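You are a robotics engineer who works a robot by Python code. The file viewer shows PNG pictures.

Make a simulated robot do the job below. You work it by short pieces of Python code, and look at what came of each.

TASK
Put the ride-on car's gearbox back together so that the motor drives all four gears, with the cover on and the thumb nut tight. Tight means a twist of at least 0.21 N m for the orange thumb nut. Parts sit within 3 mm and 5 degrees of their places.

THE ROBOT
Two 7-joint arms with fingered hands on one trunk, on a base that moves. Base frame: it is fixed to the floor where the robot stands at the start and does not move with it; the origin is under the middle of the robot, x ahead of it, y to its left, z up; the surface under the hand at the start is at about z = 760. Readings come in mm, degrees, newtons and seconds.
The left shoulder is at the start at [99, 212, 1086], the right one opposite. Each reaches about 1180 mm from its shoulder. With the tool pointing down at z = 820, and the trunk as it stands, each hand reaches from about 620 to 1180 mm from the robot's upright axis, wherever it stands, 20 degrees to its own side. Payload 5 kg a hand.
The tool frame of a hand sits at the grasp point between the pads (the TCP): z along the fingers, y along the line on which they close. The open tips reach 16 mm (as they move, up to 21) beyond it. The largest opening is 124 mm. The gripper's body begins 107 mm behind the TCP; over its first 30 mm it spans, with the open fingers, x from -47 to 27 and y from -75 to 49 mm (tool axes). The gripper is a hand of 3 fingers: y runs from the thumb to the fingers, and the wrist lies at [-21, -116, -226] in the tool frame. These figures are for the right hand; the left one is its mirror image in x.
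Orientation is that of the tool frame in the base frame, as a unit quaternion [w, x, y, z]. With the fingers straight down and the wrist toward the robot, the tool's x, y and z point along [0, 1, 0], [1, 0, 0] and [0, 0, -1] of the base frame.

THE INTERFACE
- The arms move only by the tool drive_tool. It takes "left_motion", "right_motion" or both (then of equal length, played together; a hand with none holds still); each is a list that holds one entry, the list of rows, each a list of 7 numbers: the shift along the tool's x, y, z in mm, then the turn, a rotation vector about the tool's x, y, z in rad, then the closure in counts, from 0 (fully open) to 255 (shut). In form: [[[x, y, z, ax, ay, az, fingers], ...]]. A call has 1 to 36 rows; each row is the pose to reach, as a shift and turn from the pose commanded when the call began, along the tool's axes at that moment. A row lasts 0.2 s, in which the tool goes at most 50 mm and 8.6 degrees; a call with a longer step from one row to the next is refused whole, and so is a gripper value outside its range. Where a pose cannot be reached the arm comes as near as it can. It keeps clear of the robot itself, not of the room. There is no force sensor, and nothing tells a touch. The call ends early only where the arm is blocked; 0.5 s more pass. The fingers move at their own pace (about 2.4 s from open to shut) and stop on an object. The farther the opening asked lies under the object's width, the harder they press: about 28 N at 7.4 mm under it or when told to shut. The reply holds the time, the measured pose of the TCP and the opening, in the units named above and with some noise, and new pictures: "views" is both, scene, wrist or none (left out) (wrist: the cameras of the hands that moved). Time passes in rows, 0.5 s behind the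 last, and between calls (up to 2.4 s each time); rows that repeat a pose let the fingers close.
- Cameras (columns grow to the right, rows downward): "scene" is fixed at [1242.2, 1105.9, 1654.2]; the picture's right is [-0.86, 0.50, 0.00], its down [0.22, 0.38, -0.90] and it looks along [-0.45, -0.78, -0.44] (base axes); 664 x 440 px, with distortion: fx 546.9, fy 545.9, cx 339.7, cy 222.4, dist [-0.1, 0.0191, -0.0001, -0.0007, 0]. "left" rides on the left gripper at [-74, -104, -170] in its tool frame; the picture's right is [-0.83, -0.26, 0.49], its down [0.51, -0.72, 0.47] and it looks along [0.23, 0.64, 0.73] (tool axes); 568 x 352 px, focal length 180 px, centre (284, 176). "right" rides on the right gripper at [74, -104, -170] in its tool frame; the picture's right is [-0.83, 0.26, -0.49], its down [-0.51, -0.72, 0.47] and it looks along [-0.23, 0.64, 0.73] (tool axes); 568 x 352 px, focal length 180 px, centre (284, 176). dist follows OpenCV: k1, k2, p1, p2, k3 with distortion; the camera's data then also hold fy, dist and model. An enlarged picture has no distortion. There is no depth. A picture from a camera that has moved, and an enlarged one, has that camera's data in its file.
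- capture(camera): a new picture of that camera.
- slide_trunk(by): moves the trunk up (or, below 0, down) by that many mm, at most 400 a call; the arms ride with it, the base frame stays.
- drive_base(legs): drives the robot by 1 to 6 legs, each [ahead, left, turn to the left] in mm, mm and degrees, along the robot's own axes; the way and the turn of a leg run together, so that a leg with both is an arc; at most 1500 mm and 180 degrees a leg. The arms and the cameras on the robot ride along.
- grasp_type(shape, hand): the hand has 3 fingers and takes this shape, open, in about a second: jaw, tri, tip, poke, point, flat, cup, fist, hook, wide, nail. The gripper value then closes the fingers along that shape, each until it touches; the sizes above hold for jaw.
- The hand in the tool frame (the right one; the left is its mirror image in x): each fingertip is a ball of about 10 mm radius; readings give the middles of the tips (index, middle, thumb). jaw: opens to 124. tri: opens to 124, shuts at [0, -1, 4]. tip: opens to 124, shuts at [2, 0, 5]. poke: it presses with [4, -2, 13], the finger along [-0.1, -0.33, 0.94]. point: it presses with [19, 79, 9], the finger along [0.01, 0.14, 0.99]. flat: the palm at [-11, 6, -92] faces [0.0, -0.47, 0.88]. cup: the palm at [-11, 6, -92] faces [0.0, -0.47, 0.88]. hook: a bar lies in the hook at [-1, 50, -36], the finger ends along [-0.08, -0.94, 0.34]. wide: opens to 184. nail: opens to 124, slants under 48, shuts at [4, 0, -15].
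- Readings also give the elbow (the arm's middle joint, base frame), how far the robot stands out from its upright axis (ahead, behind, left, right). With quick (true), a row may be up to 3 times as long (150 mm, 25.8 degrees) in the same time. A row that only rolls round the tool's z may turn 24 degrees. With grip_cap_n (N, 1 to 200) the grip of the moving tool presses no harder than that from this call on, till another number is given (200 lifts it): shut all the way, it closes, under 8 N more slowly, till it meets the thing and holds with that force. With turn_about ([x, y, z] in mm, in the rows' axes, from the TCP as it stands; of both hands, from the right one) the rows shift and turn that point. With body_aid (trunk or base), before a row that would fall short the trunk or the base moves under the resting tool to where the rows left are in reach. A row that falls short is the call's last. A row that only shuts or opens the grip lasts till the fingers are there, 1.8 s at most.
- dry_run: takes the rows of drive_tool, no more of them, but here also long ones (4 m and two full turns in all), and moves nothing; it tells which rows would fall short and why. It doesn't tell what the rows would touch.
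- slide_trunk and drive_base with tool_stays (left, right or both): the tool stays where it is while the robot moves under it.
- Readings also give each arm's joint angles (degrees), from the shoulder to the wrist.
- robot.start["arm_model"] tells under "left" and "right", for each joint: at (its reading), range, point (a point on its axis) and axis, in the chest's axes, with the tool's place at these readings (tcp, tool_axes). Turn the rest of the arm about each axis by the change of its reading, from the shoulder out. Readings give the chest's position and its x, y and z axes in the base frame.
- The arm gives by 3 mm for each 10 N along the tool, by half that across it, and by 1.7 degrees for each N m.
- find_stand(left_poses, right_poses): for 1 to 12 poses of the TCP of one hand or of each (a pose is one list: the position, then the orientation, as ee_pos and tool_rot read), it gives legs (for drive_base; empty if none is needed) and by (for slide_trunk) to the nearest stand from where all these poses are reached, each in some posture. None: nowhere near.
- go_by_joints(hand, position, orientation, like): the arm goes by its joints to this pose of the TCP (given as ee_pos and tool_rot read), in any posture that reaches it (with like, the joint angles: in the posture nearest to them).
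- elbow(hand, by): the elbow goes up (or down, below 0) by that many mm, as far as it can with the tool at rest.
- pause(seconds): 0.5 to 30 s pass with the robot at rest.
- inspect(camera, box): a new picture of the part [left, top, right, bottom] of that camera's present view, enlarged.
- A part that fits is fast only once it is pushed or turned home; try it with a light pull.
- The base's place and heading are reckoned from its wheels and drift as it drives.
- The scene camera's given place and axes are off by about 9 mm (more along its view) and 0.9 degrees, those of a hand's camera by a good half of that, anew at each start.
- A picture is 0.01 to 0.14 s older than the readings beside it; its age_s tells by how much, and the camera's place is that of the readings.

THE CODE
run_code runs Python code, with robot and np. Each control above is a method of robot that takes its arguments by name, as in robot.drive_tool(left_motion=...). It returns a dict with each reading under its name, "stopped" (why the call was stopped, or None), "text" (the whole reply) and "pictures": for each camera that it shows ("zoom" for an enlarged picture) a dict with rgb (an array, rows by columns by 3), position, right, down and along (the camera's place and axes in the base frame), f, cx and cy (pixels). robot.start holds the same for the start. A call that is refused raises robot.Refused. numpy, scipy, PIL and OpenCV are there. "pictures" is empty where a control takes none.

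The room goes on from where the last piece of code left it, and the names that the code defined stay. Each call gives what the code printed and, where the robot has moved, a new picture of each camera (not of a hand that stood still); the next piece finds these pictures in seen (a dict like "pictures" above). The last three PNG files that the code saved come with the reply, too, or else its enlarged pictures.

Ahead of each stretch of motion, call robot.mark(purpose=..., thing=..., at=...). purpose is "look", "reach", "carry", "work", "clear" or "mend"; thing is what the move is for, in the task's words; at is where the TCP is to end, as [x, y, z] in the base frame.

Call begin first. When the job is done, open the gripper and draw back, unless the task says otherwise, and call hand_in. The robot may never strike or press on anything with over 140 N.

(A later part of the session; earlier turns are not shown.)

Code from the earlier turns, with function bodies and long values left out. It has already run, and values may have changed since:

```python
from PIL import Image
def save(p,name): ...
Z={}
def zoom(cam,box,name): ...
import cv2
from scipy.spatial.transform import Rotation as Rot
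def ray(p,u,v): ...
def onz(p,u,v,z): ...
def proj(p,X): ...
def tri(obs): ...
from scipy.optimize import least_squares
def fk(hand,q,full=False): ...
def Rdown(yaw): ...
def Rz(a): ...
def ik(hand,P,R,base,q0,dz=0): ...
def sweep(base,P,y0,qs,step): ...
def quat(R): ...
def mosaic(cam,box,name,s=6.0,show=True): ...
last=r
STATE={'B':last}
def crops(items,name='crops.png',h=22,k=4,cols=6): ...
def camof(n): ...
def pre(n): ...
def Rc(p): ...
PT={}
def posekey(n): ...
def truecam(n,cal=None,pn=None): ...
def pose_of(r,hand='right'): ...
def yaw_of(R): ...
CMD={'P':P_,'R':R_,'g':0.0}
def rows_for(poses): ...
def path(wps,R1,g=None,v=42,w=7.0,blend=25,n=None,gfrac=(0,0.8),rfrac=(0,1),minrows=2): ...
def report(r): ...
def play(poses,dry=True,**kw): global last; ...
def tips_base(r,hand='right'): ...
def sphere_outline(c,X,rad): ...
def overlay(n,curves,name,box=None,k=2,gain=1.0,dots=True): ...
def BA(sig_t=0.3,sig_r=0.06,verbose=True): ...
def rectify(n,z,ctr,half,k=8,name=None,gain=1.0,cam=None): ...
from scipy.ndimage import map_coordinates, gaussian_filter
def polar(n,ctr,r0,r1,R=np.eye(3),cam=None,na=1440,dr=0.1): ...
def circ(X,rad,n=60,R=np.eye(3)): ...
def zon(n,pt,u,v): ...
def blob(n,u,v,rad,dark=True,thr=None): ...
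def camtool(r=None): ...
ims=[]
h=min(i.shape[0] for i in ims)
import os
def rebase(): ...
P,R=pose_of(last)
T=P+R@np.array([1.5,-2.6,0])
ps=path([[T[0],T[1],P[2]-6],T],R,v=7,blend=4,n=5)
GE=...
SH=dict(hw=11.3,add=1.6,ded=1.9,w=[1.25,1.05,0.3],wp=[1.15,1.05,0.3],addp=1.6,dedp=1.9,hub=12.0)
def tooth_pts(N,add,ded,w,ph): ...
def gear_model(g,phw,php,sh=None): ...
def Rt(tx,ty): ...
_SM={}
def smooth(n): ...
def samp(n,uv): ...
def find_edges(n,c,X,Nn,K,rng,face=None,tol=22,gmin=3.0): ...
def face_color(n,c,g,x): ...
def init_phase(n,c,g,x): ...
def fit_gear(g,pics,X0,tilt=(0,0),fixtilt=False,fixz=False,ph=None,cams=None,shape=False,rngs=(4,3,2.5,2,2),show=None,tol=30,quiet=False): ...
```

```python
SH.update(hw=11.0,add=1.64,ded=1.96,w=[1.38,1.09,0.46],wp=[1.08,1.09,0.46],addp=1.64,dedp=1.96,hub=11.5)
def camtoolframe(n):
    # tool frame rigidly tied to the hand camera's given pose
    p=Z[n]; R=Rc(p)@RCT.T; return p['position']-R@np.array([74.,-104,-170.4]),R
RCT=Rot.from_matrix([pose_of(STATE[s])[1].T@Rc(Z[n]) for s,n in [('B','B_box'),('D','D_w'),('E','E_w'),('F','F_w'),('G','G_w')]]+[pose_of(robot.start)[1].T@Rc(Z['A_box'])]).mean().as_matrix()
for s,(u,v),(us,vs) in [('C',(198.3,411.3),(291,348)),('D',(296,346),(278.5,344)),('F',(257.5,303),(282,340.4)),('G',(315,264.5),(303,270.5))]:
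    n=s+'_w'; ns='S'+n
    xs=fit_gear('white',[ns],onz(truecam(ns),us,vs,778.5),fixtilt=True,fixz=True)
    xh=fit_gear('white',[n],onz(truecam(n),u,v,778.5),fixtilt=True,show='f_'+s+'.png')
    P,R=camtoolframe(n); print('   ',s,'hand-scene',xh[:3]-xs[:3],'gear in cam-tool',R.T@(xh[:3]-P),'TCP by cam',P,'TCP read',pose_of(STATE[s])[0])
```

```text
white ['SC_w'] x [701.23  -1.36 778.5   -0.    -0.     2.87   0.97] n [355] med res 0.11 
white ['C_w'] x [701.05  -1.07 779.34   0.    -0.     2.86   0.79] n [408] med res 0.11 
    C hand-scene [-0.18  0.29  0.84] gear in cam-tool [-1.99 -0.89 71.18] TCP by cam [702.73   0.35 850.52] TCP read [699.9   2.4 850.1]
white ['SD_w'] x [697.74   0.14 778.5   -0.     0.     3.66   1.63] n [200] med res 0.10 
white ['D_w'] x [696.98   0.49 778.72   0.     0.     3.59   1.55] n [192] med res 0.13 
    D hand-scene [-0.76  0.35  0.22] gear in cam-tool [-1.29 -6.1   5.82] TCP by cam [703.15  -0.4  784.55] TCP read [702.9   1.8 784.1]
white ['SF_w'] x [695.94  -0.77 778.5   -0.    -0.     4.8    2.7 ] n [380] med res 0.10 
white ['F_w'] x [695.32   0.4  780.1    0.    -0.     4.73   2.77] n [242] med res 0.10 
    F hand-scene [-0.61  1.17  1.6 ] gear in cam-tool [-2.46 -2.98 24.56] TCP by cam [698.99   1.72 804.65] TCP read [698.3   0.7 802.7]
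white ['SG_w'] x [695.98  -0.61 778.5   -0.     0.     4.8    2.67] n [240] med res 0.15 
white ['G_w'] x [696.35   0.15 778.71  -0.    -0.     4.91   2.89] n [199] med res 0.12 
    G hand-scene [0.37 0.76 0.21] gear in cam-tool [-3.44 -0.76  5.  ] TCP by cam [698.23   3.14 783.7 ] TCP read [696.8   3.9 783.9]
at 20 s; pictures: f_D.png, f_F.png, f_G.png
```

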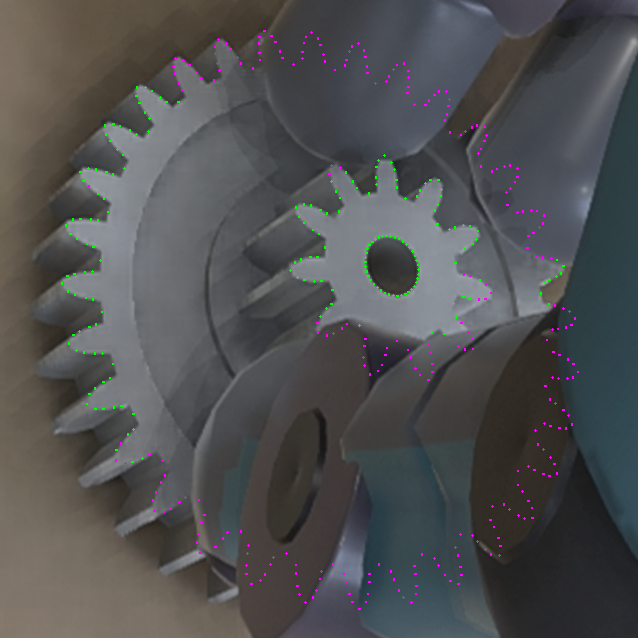

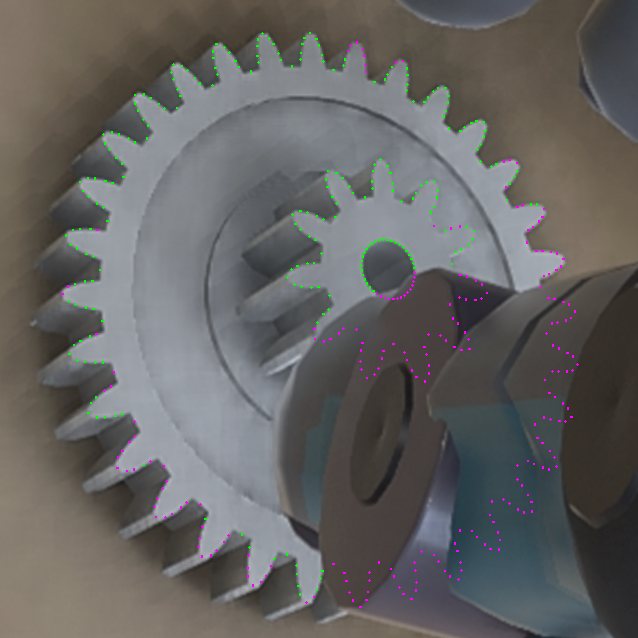

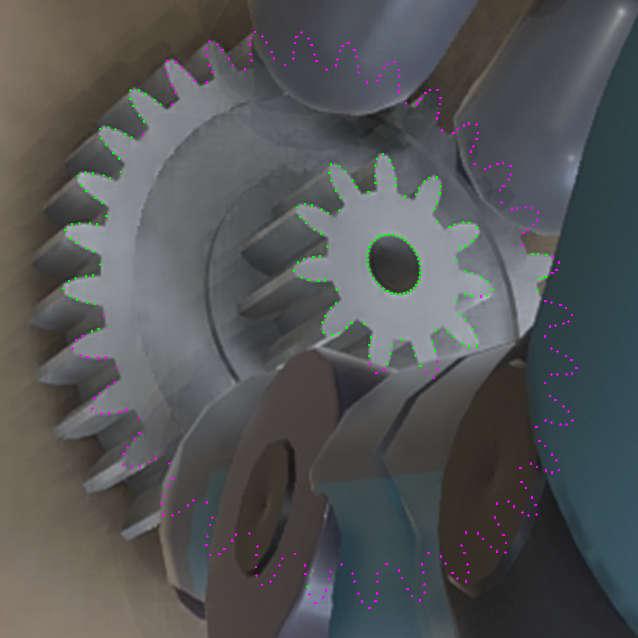

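```python
T=CMD['P']+[0,0,1.6]; R=CMD['R']
robot.mark(purpose='mend',thing='white gear',at=T.round(1).tolist())
r=play([(T,R,203),(T,R,255),(T,R,255),(T,R,255)],dry=False,grip_cap_n=6); STATE['H']=last
def inhand(g,tag,guess=(-3,-2,5),scene_box=None,show=True):
    n=tag+'_w'; mosaic('right',[240,170,334,262],n,show=False); P,R=camtoolframe(n); c=truecam(n)
    X=P+R@np.array(guess); u=proj(c,X); cb,st=blob(n,u[0],u[1],34); X=onz(c,*cb,X[2])
    x=fit_gear(g,[n],X,show='f_'+tag+'.png'); print('   in cam-tool',R.T@(x[:3]-P),'tilt in tool',np.degrees(np.arcsin((R.T@Rt(*x[3:5])[:,2])[:2])),'TCP by cam',P)
    return x
x=inhand('white','H'); mosaic('scene',[290,290,340,330],'SH_w',s=12)
```

```text
t 21.2 stopped None P [696.2   2.8 782.8] yaw -20.20 dP [-0.18 -0.21  0.5 ] dR [0. 0. 0.] gap 22.2 tips [[8.6, 21.8, 3.9], [-16.3, 12.7, 3.2], [0.1, -17.3, 2.2]] q [-24.1, 133.3, 36.8, 100.3, 61.8, -46.9, 88.1] elbow [262.3, -190.6, 1233.5] chest [-66.8, 354.8, 1099.5]
white ['H_w'] x [689.26   1.98 777.44   0.66  -1.02  -1.16  12.63] n [87] med res 0.70 
   in cam-tool [-2.3  -6.92  4.94] tilt in tool [-1.09 -0.66] TCP by cam [696.55   1.76 782.38]
at 21 s; pictures: scene, right, f_H.png, SH_w.png
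```

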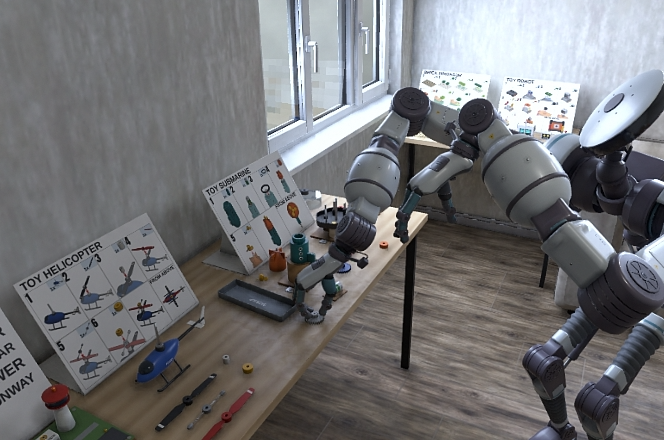

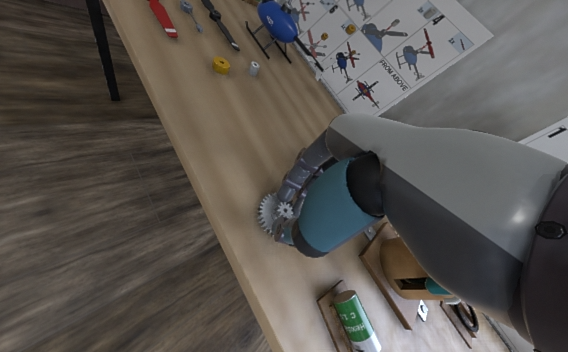

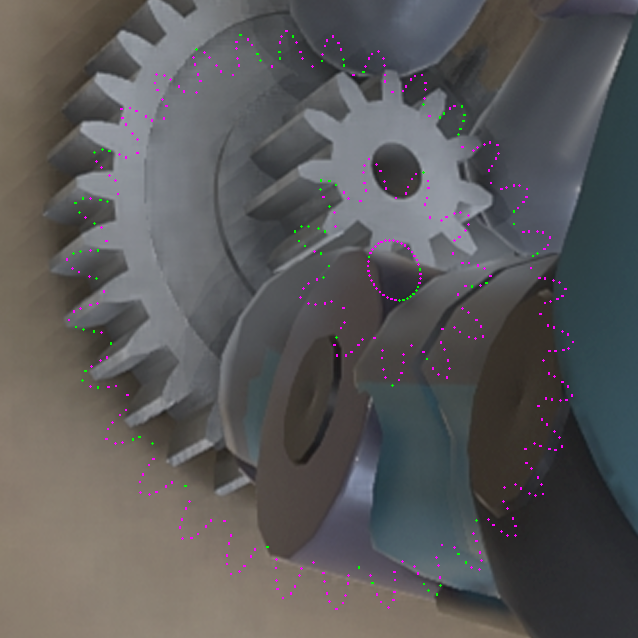

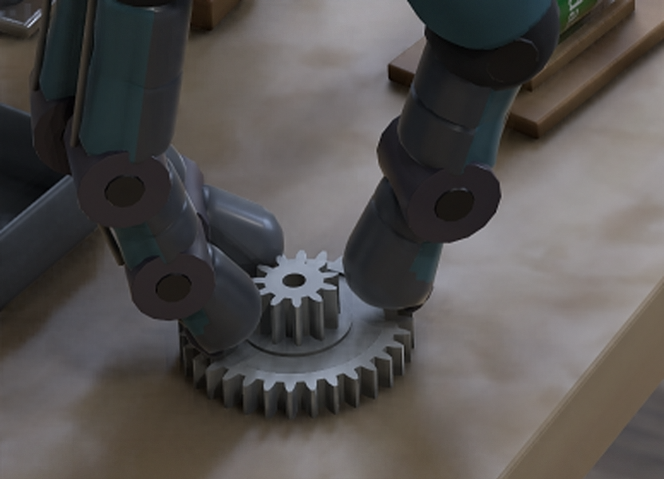

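```python
def find_bore(g,n,X,span=10,c=None):
    c=c or truecam(n); G=GE[g]; best=None; rb=G['bore']
    gx=np.arange(-span,span+.01,0.4); C=np.stack(np.meshgrid(gx,gx),-1).reshape(-1,2); C=np.c_[C,np.zeros(len(C))]+X
    ring=lambda r:samp(n,proj(c,C[:,None,:]+circ(np.zeros(3),r,20)[None])).sum(-1)
    o=np.concatenate([ring(rb+0.8),ring(rb+2.2)],1); i=ring(rb-0.7)
    sc=np.percentile(o,25,axis=1)-np.percentile(i,75,axis=1)-0.5*(np.percentile(o,85,axis=1)-np.percentile(o,25,axis=1)); return C[sc.argmax()]
def inhand(g,tag,guess=(-3,-2,5),take=True,**kw):
    n=tag+'_w'
    if take: mosaic('right',[240,170,334,262],n,show=False)
    P,R=camtoolframe(n); X=find_bore(g,n,P+R@np.array(guess))
    x=fit_gear(g,[n],X,rngs=(6,5,4,3,2.5,2,2),show='f_'+tag+'.png',**kw); print('   in cam-tool',R.T@(x[:3]-P),'tilt in tool',np.degrees(np.arcsin((R.T@Rt(*x[3:5])[:,2])[:2])),'TCP by cam',P)
    return x
x=inhand('white','H',take=False)
xs=fit_gear('white',['SH_w'],find_bore('white','SH_w',np.r_[x[:2],778.5]),fixz=True,show='fs.png')
```

```text
white ['H_w'] x [698.62   1.59 778.01  -0.09  -0.07   2.77   0.71] n [200] med res 0.11 
   in cam-tool [0.57 2.   4.37] tilt in tool [-0.06 -0.02] TCP by cam [696.55   1.76 782.38]
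white ['SH_w'] x [699.45   1.51 778.5   -0.15  -0.04   3.04   1.05] n [193] med res 0.10
at 21 s; pictures: f_H.png, fs.png
```

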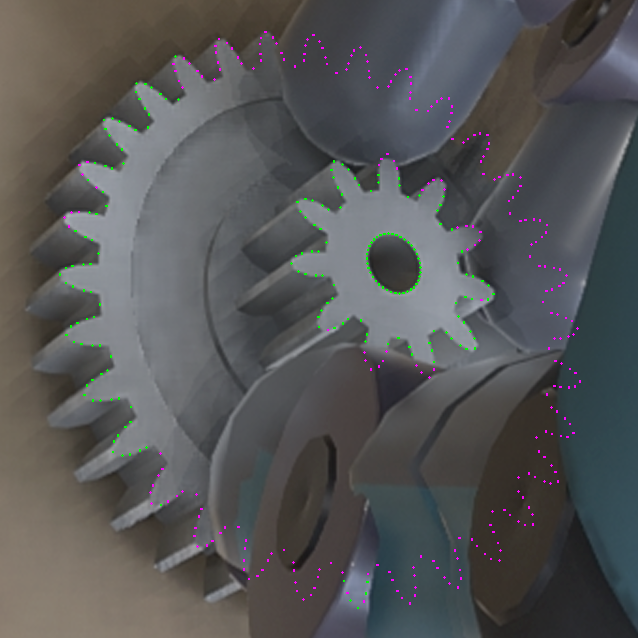

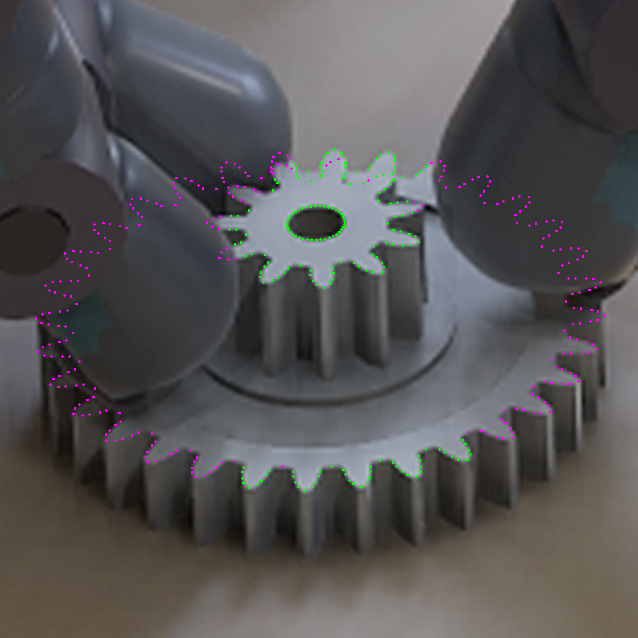

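```python
T=CMD['P'].copy(); R=CMD['R']
robot.mark(purpose='carry',thing='white gear',at=(T+[0,0,16]).round(1).tolist())
r=play([(T+[0,0,z],R,255) for z in (3,9,16)],dry=False); STATE['I']=last
x=inhand('white','I',guess=(0,1,6)); mosaic('scene',[290,285,340,325],'SI_w',s=12)
```

```text
t 22.3 stopped None P [696.9   2.9 800.2] yaw -20.20 dP [ 0.52 -0.11  1.9 ] dR [0. 0. 0.] gap 17.2 tips [[8.9, 20.0, 5.2], [-16.3, 12.7, 3.2], [-0.2, -18.0, 3.2]] q [-22.6, 133.1, 36.9, 100.5, 63.6, -47.5, 86.6] elbow [259.0, -191.9, 1242.7] chest [-66.6, 354.8, 1099.5]
white ['I_w'] x [687.22   6.24 796.55   4.23  -5.48  -3.03  -3.29] n [78] med res 0.53 
   in cam-tool [ -1.21 -10.64   2.69] tilt in tool [-5.93 -3.64] TCP by cam [697.62   3.69 799.24]
at 23 s; pictures: scene, right, f_I.png, SI_w.png
```

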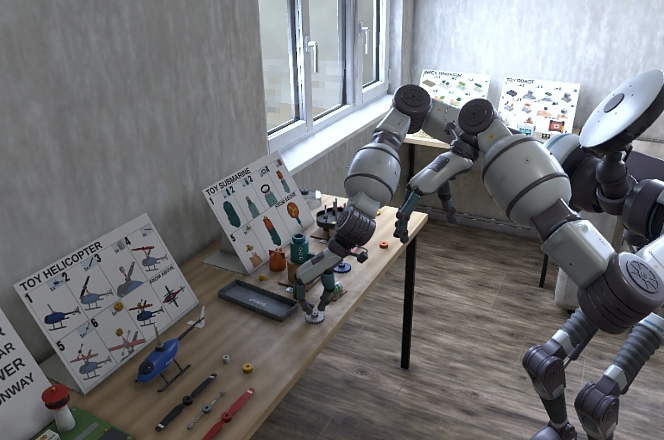

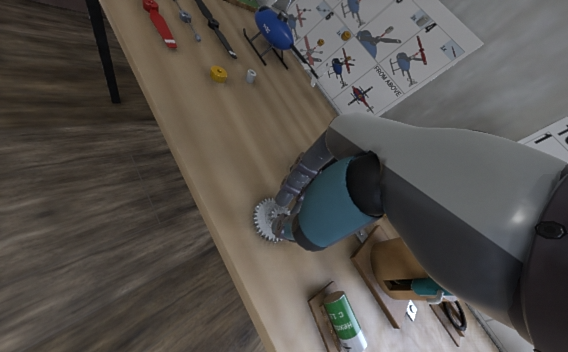

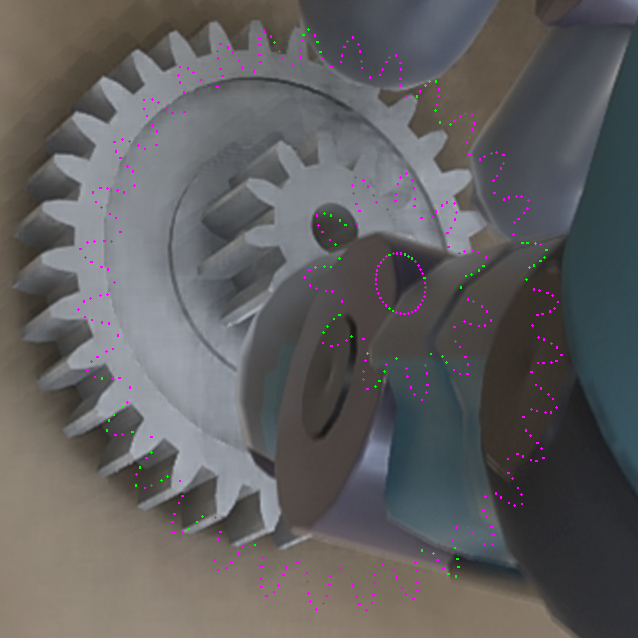

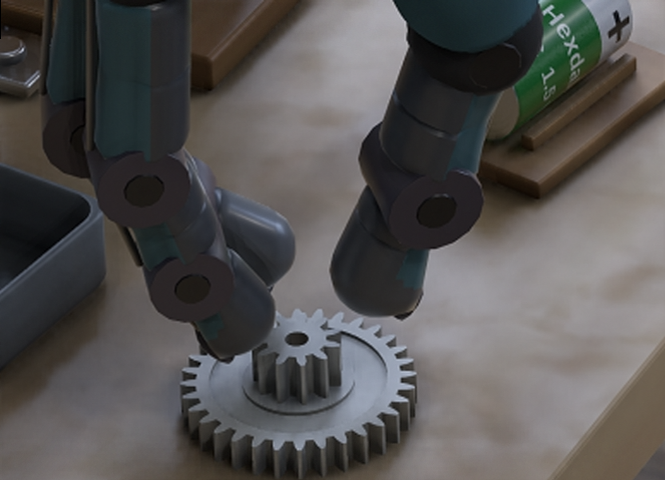

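```python
xs=fit_gear('white',['SI_w'],find_bore('white','SI_w',np.array([699,1,778.5])),fixz=True,fixtilt=True); W3=xs[:3]
T=CMD['P'].copy(); R=CMD['R']
robot.mark(purpose='mend',thing='white gear',at=(T+[0,0,18]).round(1).tolist())
r=play([(T+[0,0,z],R,g) for z,g in ((8,205),(18,190))],dry=False)
r=robot.grasp_type(shape='nail',hand='right'); last=r; CMD['g']=0; report(r); print(r['text'][:200])
T=CMD['P'].copy()
r=play([(T,R,185)],dry=False); STATE['J']=last
mosaic('right',[230,160,334,275],'J_w'); mosaic('scene',[280,265,350,325],'SJ_w',s=9)
```

```text
white ['SI_w'] x [698.78   1.15 778.5   -0.    -0.    -4.8    4.67] n [212] med res 0.17 
t 23.6 stopped None P [696.2   2.2 818.3] yaw -20.20 dP [-0.18 -0.81  2.  ] dR [0. 0. 0.] gap 25.1 tips [[7.7, 23.2, 5.0], [-15.8, 24.4, 5.7], [0.5, -23.8, 3.9]] q [-20.9, 132.9, 37.0, 100.9, 65.3, -48.3, 85.1] elbow [250.7, -191.6, 1252.9] chest [-66.7, 354.8, 1099.5]
t 24.5 stopped None P [696.3   2.2 818.2] yaw -20.20 dP [-0.08 -0.81  1.9 ] dR [-0.03 -0.16  0.  ] gap 110.9 tips [[0.0, 70.3, 2.3], [-12.5, -3.3, -53.5], [0.5, -70.4, 1.9]] q [-20.9, 132.9, 37.0, 100.9, 65.3, -48.3, 85.0] elbow [250.7, -191.6, 1252.9] chest [-66.7, 354.8, 1099.5]
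clock: 24.5
left_ee_pos: [537.9, 259.6, 1117.1]
left_tool_rot: [0.0, 0.706, 0.708, -0.001]
left_finger_gap: 123.7
left_shape: jaw
left_fingertips: [[-8.8, 70.8, 3.6], [15.9, 72.2, 4.3], [0.2, -71.8, 1
t 26.7 stopped None P [696.3   2.2 818.1] yaw -20.20 dP [-0.08 -0.81  1.8 ] dR [-0.03 -0.16  0.  ] gap 35.2 tips [[4.0, 25.5, -14.1], [-12.9, -3.7, -56.7], [2.3, -28.5, -16.1]] q [-20.9, 132.9, 37.0, 100.9, 65.4, -48.3, 85.0] elbow [250.7, -191.6, 1252.9] chest [-66.6, 354.8, 1099.5]
at 27 s; pictures: scene, right, J_w.png, SJ_w.png
```

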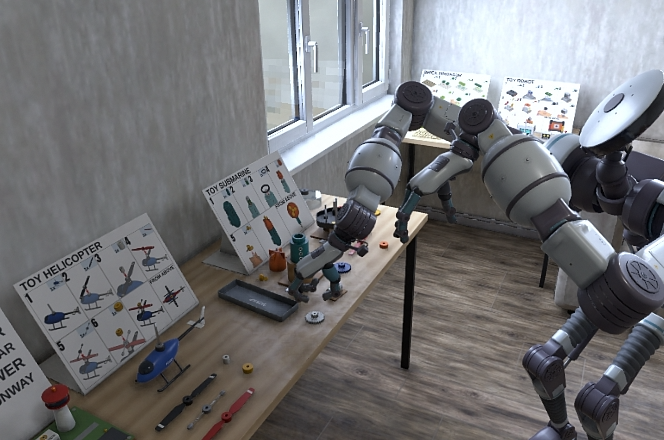

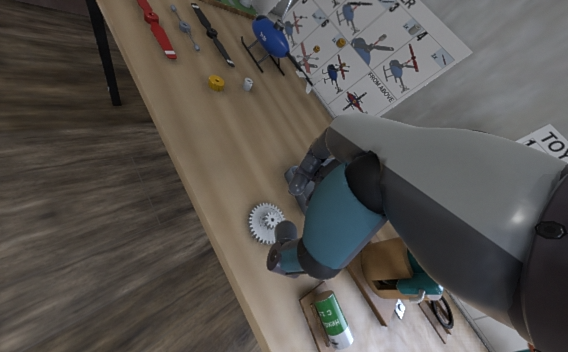

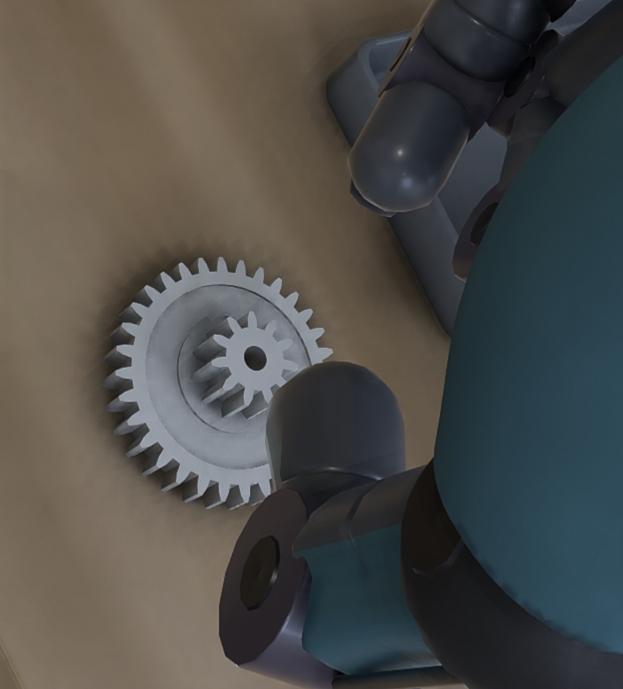

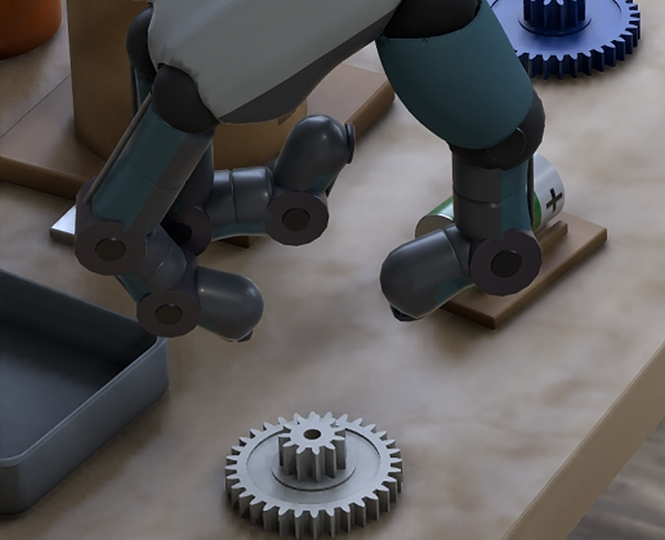

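```python
def gear_tool(g,n,X,span=8,**kw):
    P,R=camtoolframe(n); X=find_bore(g,n,np.array(X,float),span=span)
    x=fit_gear(g,[n],X,rngs=(6,5,4,3,2.5,2,2),**kw); t=R.T@(x[:3]-P)
    print('   in cam-tool',t,'tilt in tool',np.degrees(np.arcsin((R.T@Rt(*x[3:5])[:,2])[:2])),'TCP by cam',P); return x,t,R
x,t,Rm=gear_tool('white','J_w',W3,fixtilt=True)
want=np.array([3.4,-0.8,-14.0]); d=Rm@(t-want); print(d)
T=CMD['P']+d; R=CMD['R']
robot.mark(purpose='mend',thing='white gear',at=T.round(1).tolist())
r=play(path([T+[0,0,22],T],R,g=188,v=14,blend=10),dry=False); STATE['K']=last
mosaic('right',[245,160,339,262],'K_w'); mosaic('scene',[290,290,340,330],'SK_w',s=12)
P,Rm=camtoolframe('K_w'); x,t,Rm=gear_tool('white','K_w',P+Rm@want,span=3,show='f.png')
```

```text
white ['J_w'] x [698.74   1.66 779.55  -0.    -0.    -4.63   4.54] n [386] med res 0.10 
   in cam-tool [-0.13  1.64 38.34] tilt in tool [-0.18  0.08] TCP by cam [697.23   2.48 817.88]
[  1.09  -4.33 -52.33]
t 28.4 stopped None P [696.5  -2.1 765.6] yaw -20.20 dP [-0.97 -0.77  1.63] dR [-0.03 -0.16  0.  ] gap 33.8 tips [[3.1, 26.9, -15.1], [-12.9, -3.7, -56.7], [3.5, -28.7, -16.5]] q [-25.6, 133.5, 36.5, 99.6, 60.3, -45.9, 89.2] elbow [269.7, -190.0, 1226.2] chest [-66.6, 354.8, 1099.5]
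white ['K_w'] x [696.84   2.17 778.67  -0.06   0.    -4.69   4.57] n [261] med res 0.12 
   in cam-tool [  3.34  -0.58 -13.36] tilt in tool [-0.1  -0.06] TCP by cam [696.21  -1.19 765.33]
at 28 s; pictures: scene, right, K_w.png, SK_w.png, f.png
```

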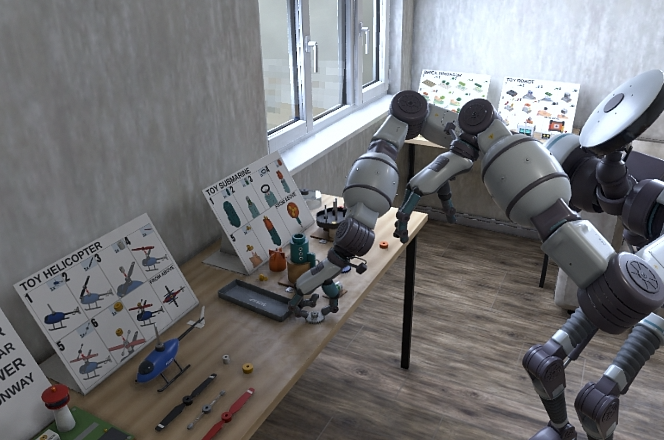

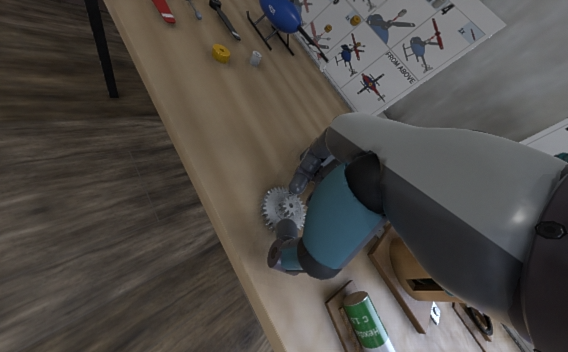

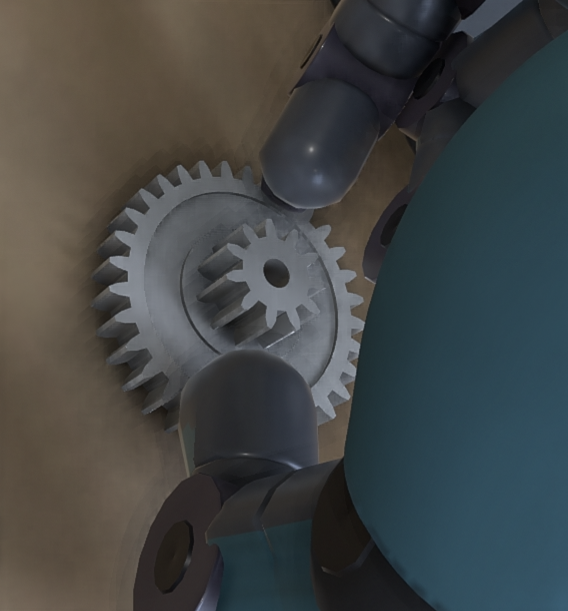

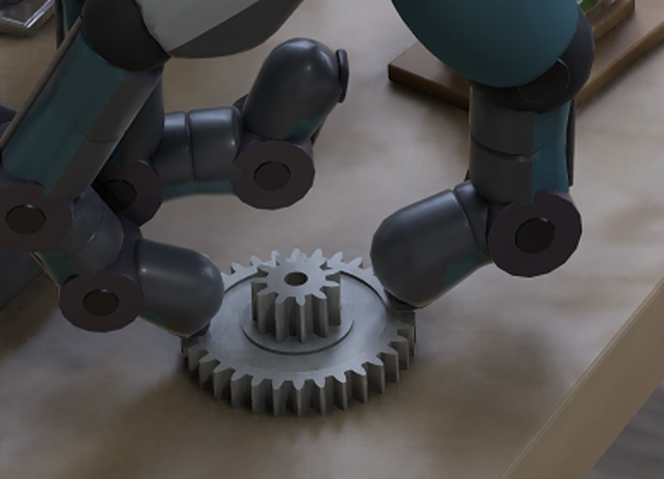

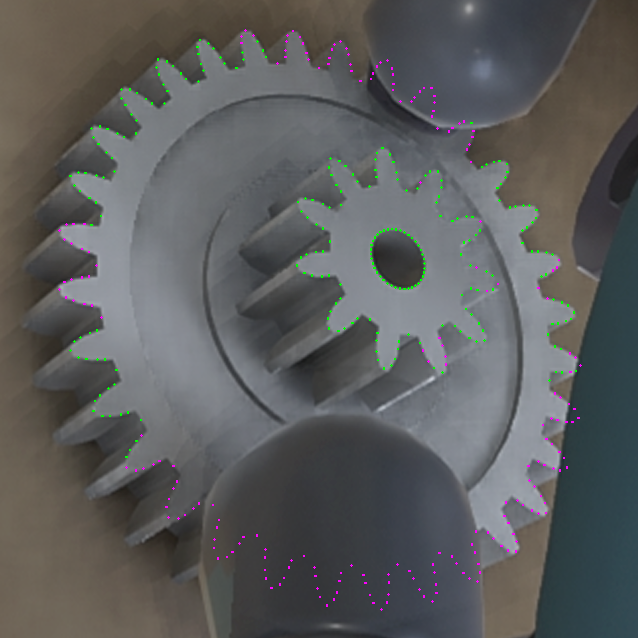

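```python
def matched(n,g,x,xs):
    # camera of picture n shifted so that its own fit xs of the gear coincides with x
    c=truecam(n); c['position']=c['position']+(x[:3]-xs[:3]); return c
xs=fit_gear('white',['SK_w'],find_bore('white','SK_w',np.r_[x[:2],778.5],span=3),fixz=True,fixtilt=True)
cs=matched('SK_w','white',x,xs); ch=truecam('K_w'); P,Rm=camtoolframe('K_w')
for lab,a,b in [('index ball',(310,160),(186,293)),('thumb ball',(250,412),(411,259))]:
    X,e=tri([(ch,*a),(cs,*b)]); print(lab,Rm.T@(X-P),e,'above wheel',X[2]-(x[2]-11))
overlay('K_w',[],'o1.png',box=[235,120,365,250],k=6,gain=1.9)
overlay('SK_w',[],'o2.png',box=[120,200,480,370],k=3.5,gain=1.9)
```

```text
white ['SK_w'] x [698.77   1.21 778.5   -0.     0.     6.42   4.44] n [123] med res 0.15 
index ball [  3.49  25.11 -13.55] [0.5, 0.5] above wheel 11.177546489282008
thumb ball [  1.8  -27.37 -14.32] [0.4, 0.4] above wheel 11.98653816501735
at 28 s; pictures: o1.png, o2.png
```

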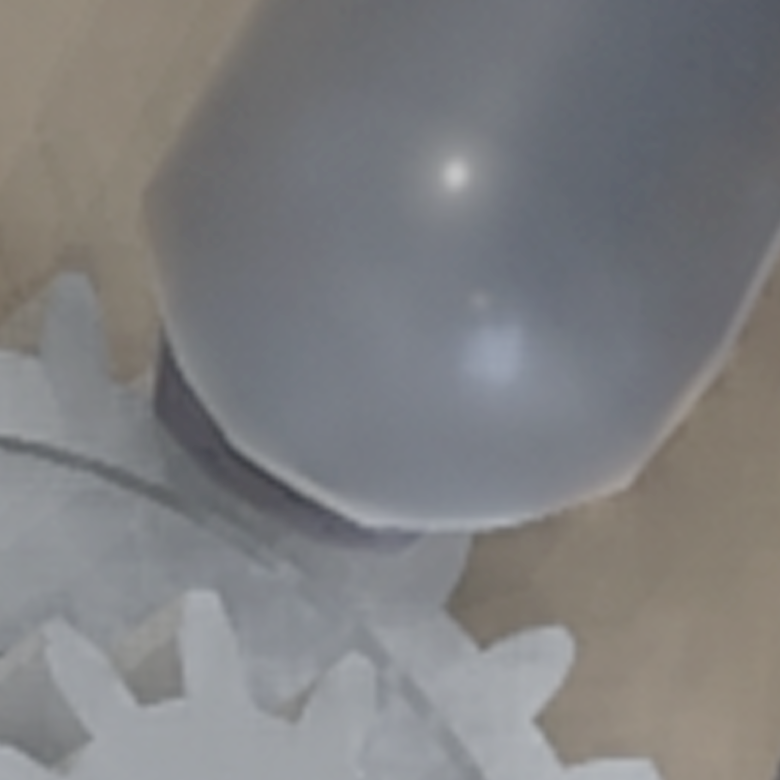

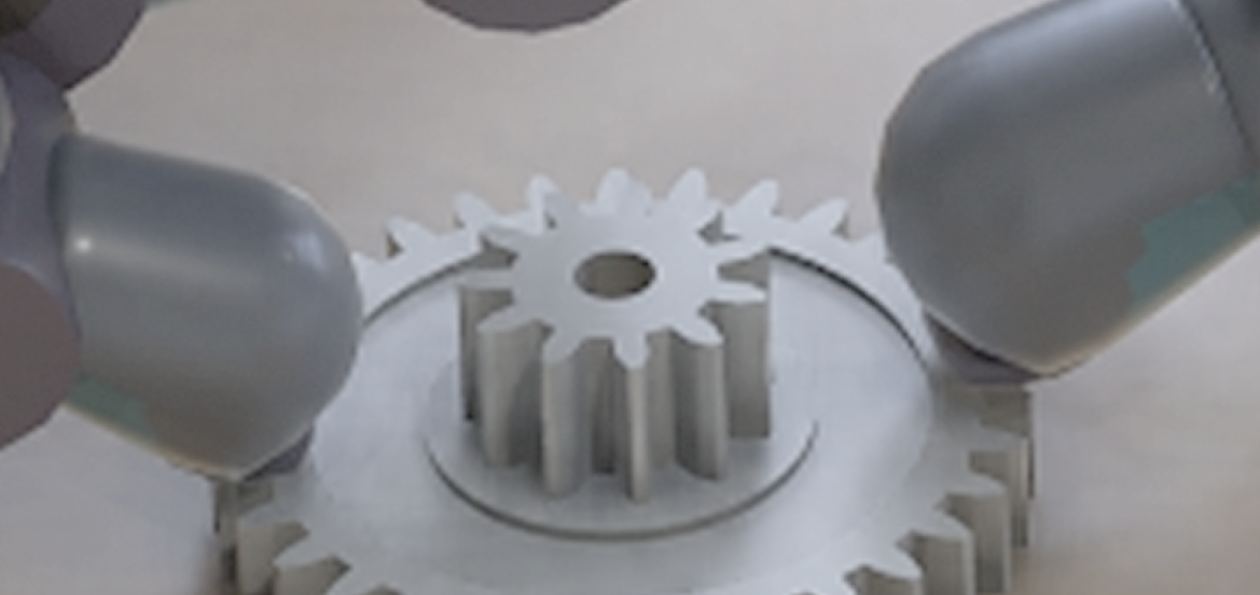

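```python
T=CMD['P'].copy(); R=CMD['R']
r=play([(T,R,255)]*5,dry=False,grip_cap_n=10); STATE['L']=last
mosaic('right',[245,160,339,262],'L_w'); mosaic('scene',[290,290,340,330],'SL_w',s=12,show=False)
P,Rm=camtoolframe('L_w'); x,t,Rm=gear_tool('white','L_w',P+Rm@want,span=4,show='f.png')
overlay('SL_w',[],'o2.png',box=[120,200,480,370],k=3.5,gain=1.9)
```

```text
t 30.7 stopped None P [697.   -1.1 765.4] yaw -20.20 dP [-0.47  0.23  1.43] dR [-0.03 -0.16  0.  ] gap 12.7 tips [[4.6, 15.5, -14.2], [-13.7, -4.6, -69.8], [3.3, -19.8, -17.2]] q [-25.6, 133.5, 36.5, 99.6, 60.3, -45.9, 89.2] elbow [266.8, -188.2, 1226.0] chest [-66.8, 354.9, 1099.6]
white ['L_w'] x [693.7    2.62 778.55  -0.02   0.03  -3.28   5.91] n [206] med res 0.11 
   in cam-tool [  2.5   -3.74 -12.64] tilt in tool [-0.12  0.03] TCP by cam [696.34  -1.05 765.91]
at 31 s; pictures: scene, right, L_w.png, f.png, o2.png
```

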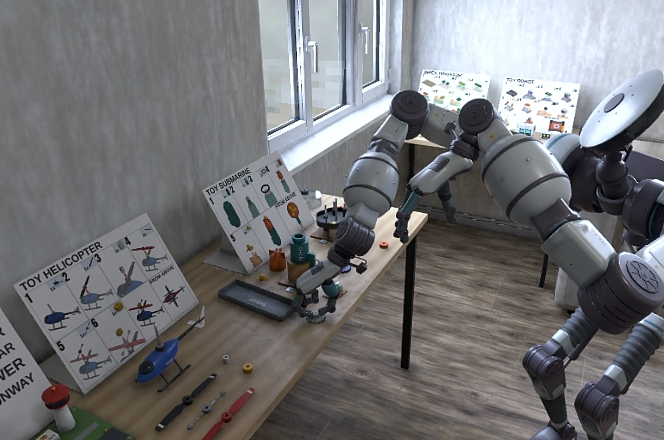

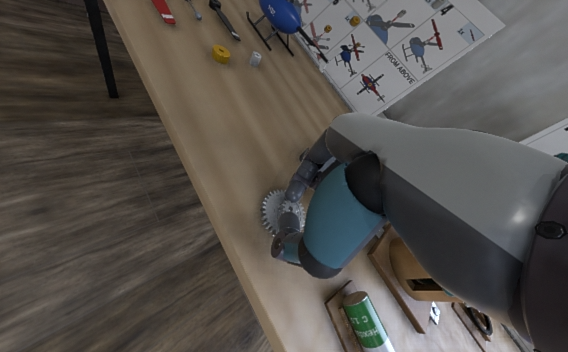

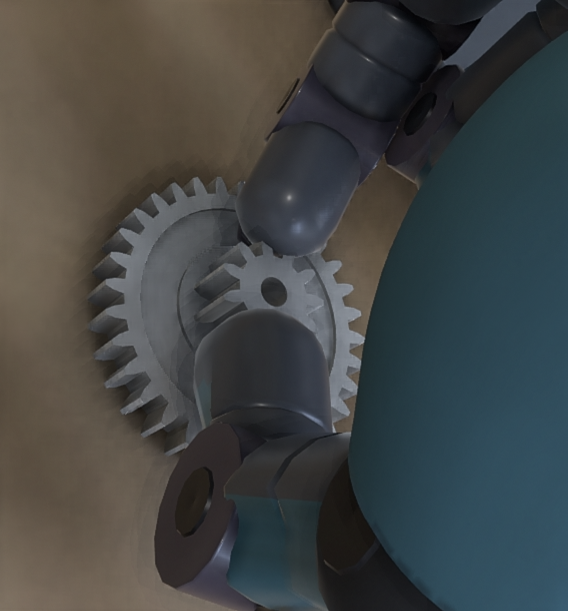

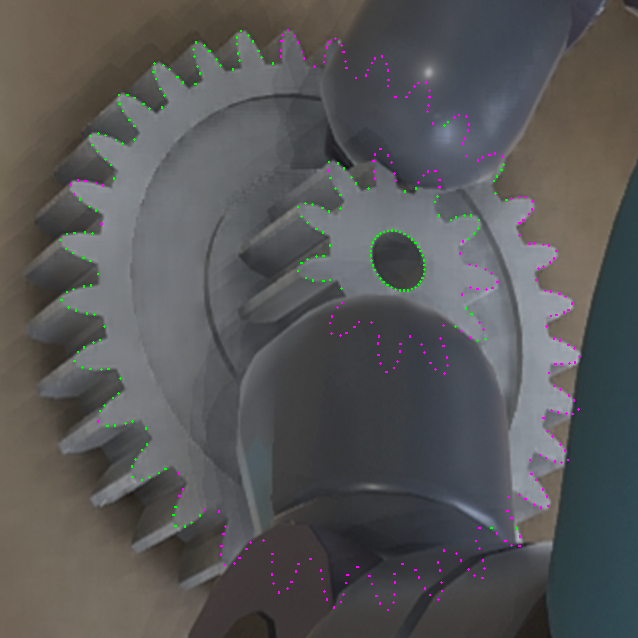

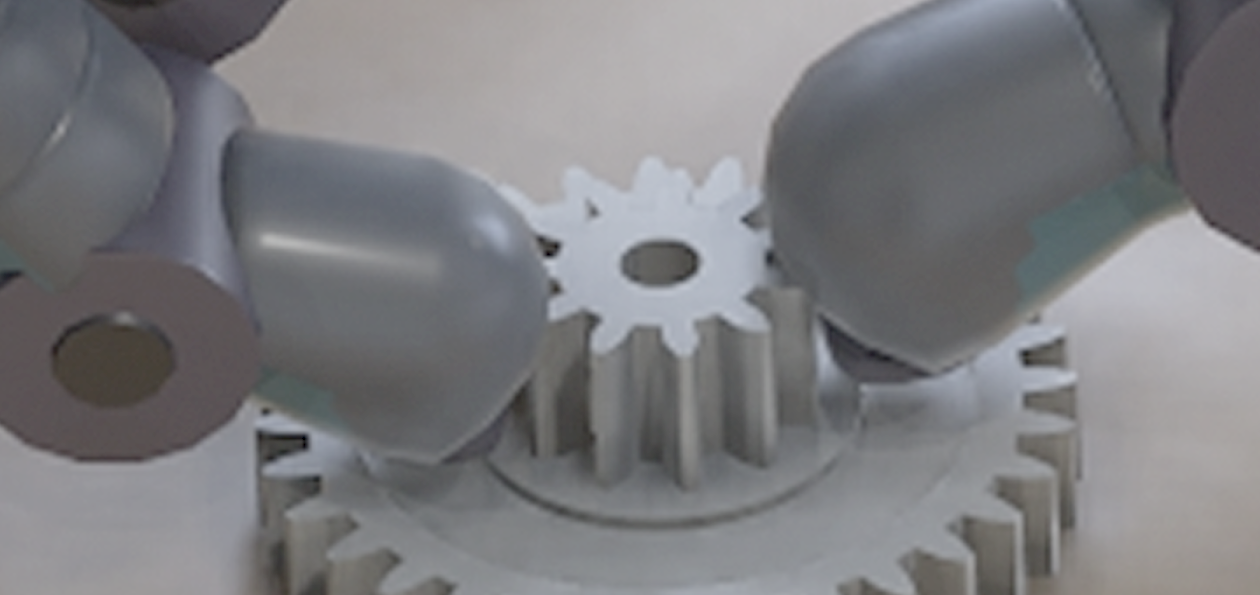

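```python
T=CMD['P'].copy(); R=CMD['R']
robot.mark(purpose='carry',thing='white gear',at=(T+[0,0,16]).round(1).tolist())
r=play([(T+[0,0,z],R,255) for z in (3,9,16)],dry=False); STATE['M']=last
mosaic('right',[245,160,339,262],'M_w'); mosaic('scene',[290,285,340,325],'SM_w',s=12)
```

```text
t 31.8 stopped None P [695.1  -1.3 781.2] yaw -20.20 dP [-2.37  0.03  1.23] dR [-0.03 -0.16  0.  ] gap 13.2 tips [[6.2, 14.2, -14.3], [-13.2, -3.0, -70.1], [3.6, -21.1, -16.0]] q [-24.2, 133.2, 36.5, 100.0, 61.8, -46.5, 87.9] elbow [263.4, -191.1, 1233.9] chest [-66.7, 354.8, 1099.5]
at 32 s; pictures: scene, right, M_w.png, SM_w.png
```

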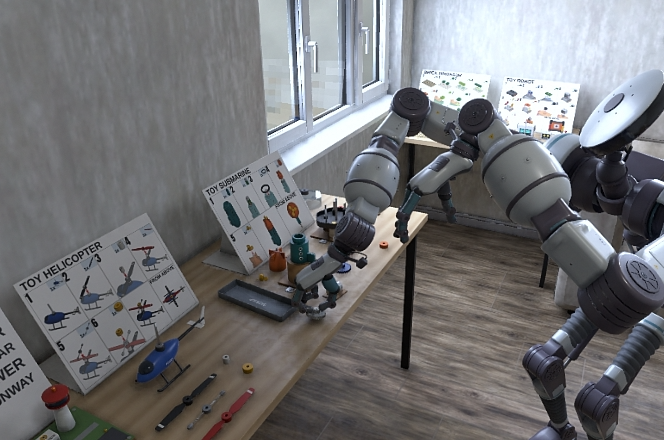

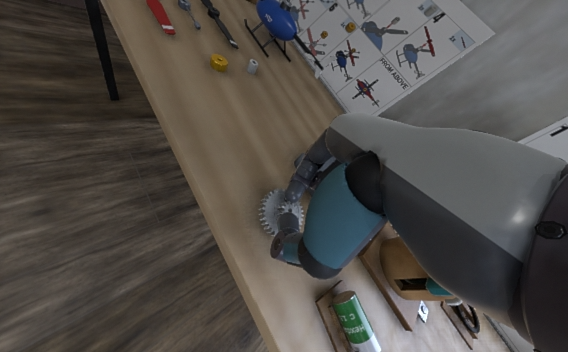

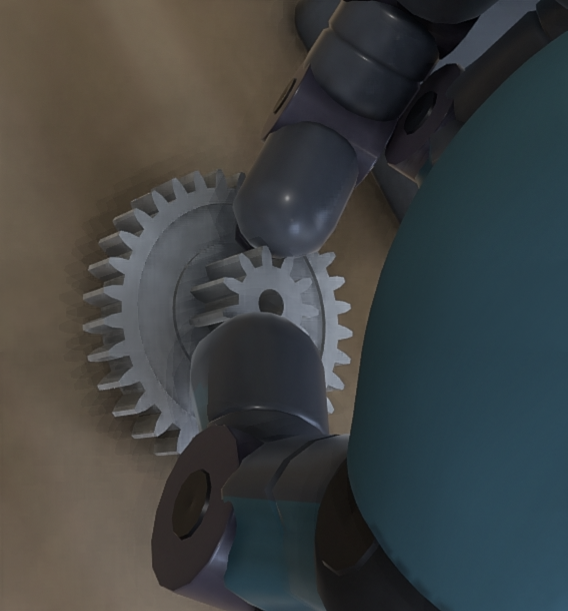

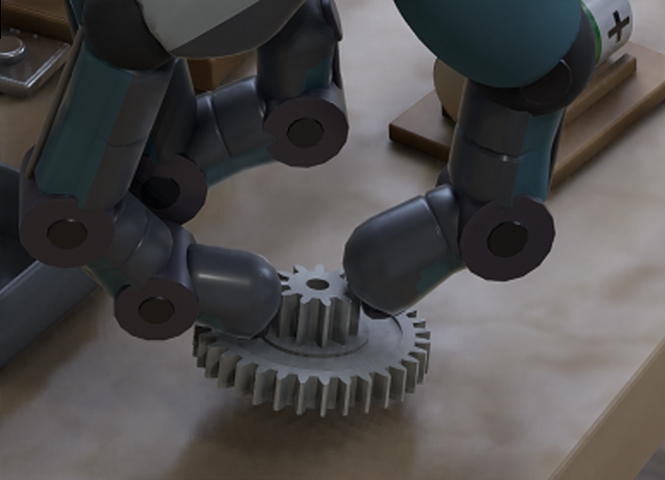

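```python
def fit_multi(g,n,X,tilts,cams=None,show='f.png',tol=30):
    c=(cams or {}).get(n) or truecam(n); best=None
    for tl in tilts:
        x=fit_gear(g,[n],X,tilt=tl,cams={n:c},rngs=(7,6,5,4,3,2,2),quiet=True,tol=tol)
        Pm,Nn,K=gear_model(g,x[5],x[6]); R=Rt(*x[3:5]); Xw=Pm@R.T+x[:3]
        E,n2,ok=find_edges(n,c,Xw,Nn@R.T,K,2,face_color(n,c,g,x),tol); sc=(ok&(np.abs(np.sum((proj(c,Xw)-E)*n2,1))<0.4)).sum()
        if best is None or sc>best[0]: best=(sc,x)
    x=best[1]; return fit_gear(g,[n],x[:3],tilt=x[3:5],ph=x[5:7],cams={n:c},rngs=(2,2),show=show,tol=tol)
def intool(n,x):
    P,R=camtoolframe(n); t=R.T@(x[:3]-P); a=R.T@Rt(*x[3:5])[:,2]; print('   in cam-tool',t,'axis in tool (deg)',np.degrees(np.arcsin(a[:2])),'TCP by cam',P); return t,a
P,Rm=camtoolframe('M_w'); X=onz(truecam('M_w'),271,303,P[2]+12)
x=fit_multi('white','M_w',X,[(a,b) for a in (-9,-5,0) for b in (-12,-8,-4)]); t,a=intool('M_w',x)
xs=fit_multi('white','SM_w',onz(truecam('SM_w'),317,284,x[2]),[x[3:5]],show='fs.png')
```

```text
white ['M_w'] x [691.96   1.3  791.27   3.69 -10.49   0.36   9.51] n [202] med res 0.11 
   in cam-tool [  1.73  -5.43 -11.26] axis in tool (deg) [-7.14 -8.37] TCP by cam [696.49  -2.23 780.03]
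white ['SM_w'] x [691.26  -1.83 789.16   3.48 -10.26   0.35   9.43] n [179] med res 0.15
at 32 s; pictures: f.png, fs.png
```

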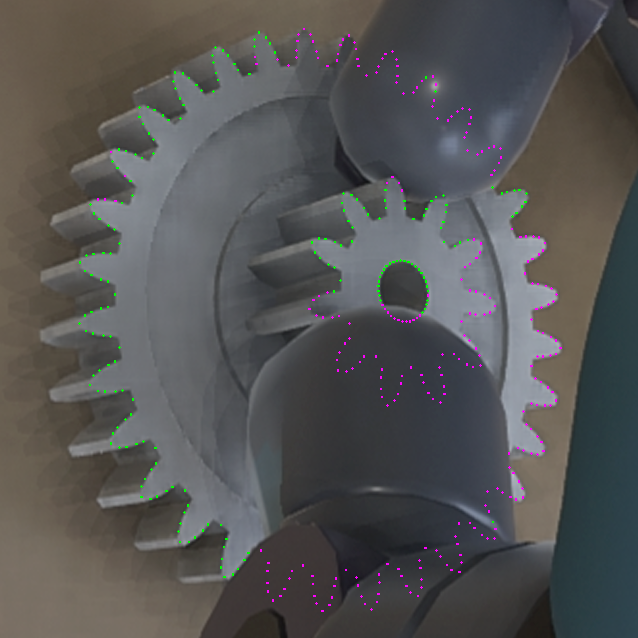

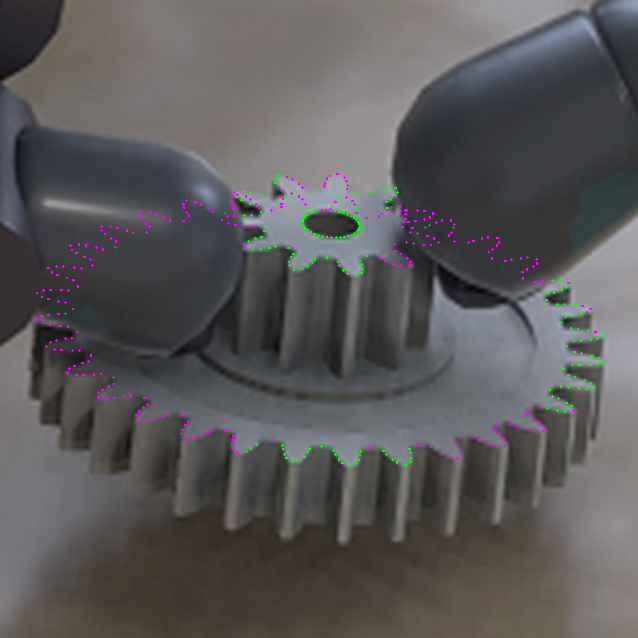

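```python
r=robot.pause(seconds=1.0); last=r; report(r)
mosaic('right',[245,160,339,262],'N_w',show=False); mosaic('scene',[290,285,340,325],'SN_w',s=12,show=False)
x=fit_multi('white','N_w',x[:3],[x[3:5]]); t,a=intool('N_w',x)
overlay('SN_w',[],'o2.png',box=[130,200,470,430],k=3.5,gain=1.9)
```

```text
t 32.8 stopped None P [695.4  -1.3 781.1] yaw -20.20 dP [-2.07  0.03  1.13] dR [-0.03 -0.16  0.  ] gap 13.3 tips [[6.3, 13.9, -15.2], [-13.0, -3.1, -69.3], [3.2, -21.5, -17.1]] q [-24.2, 133.2, 36.5, 100.0, 61.8, -46.5, 87.9] elbow [263.4, -191.1, 1233.9] chest [-66.6, 354.8, 1099.5]
white ['N_w'] x [692.33   1.32 791.22   3.8  -10.46   0.41   9.49] n [187] med res 0.11 
   in cam-tool [  1.74  -5.39 -11.22] axis in tool (deg) [-7.23 -8.3 ] TCP by cam [696.81  -2.2  780.03]
at 33 s; pictures: scene, f.png, o2.png
```

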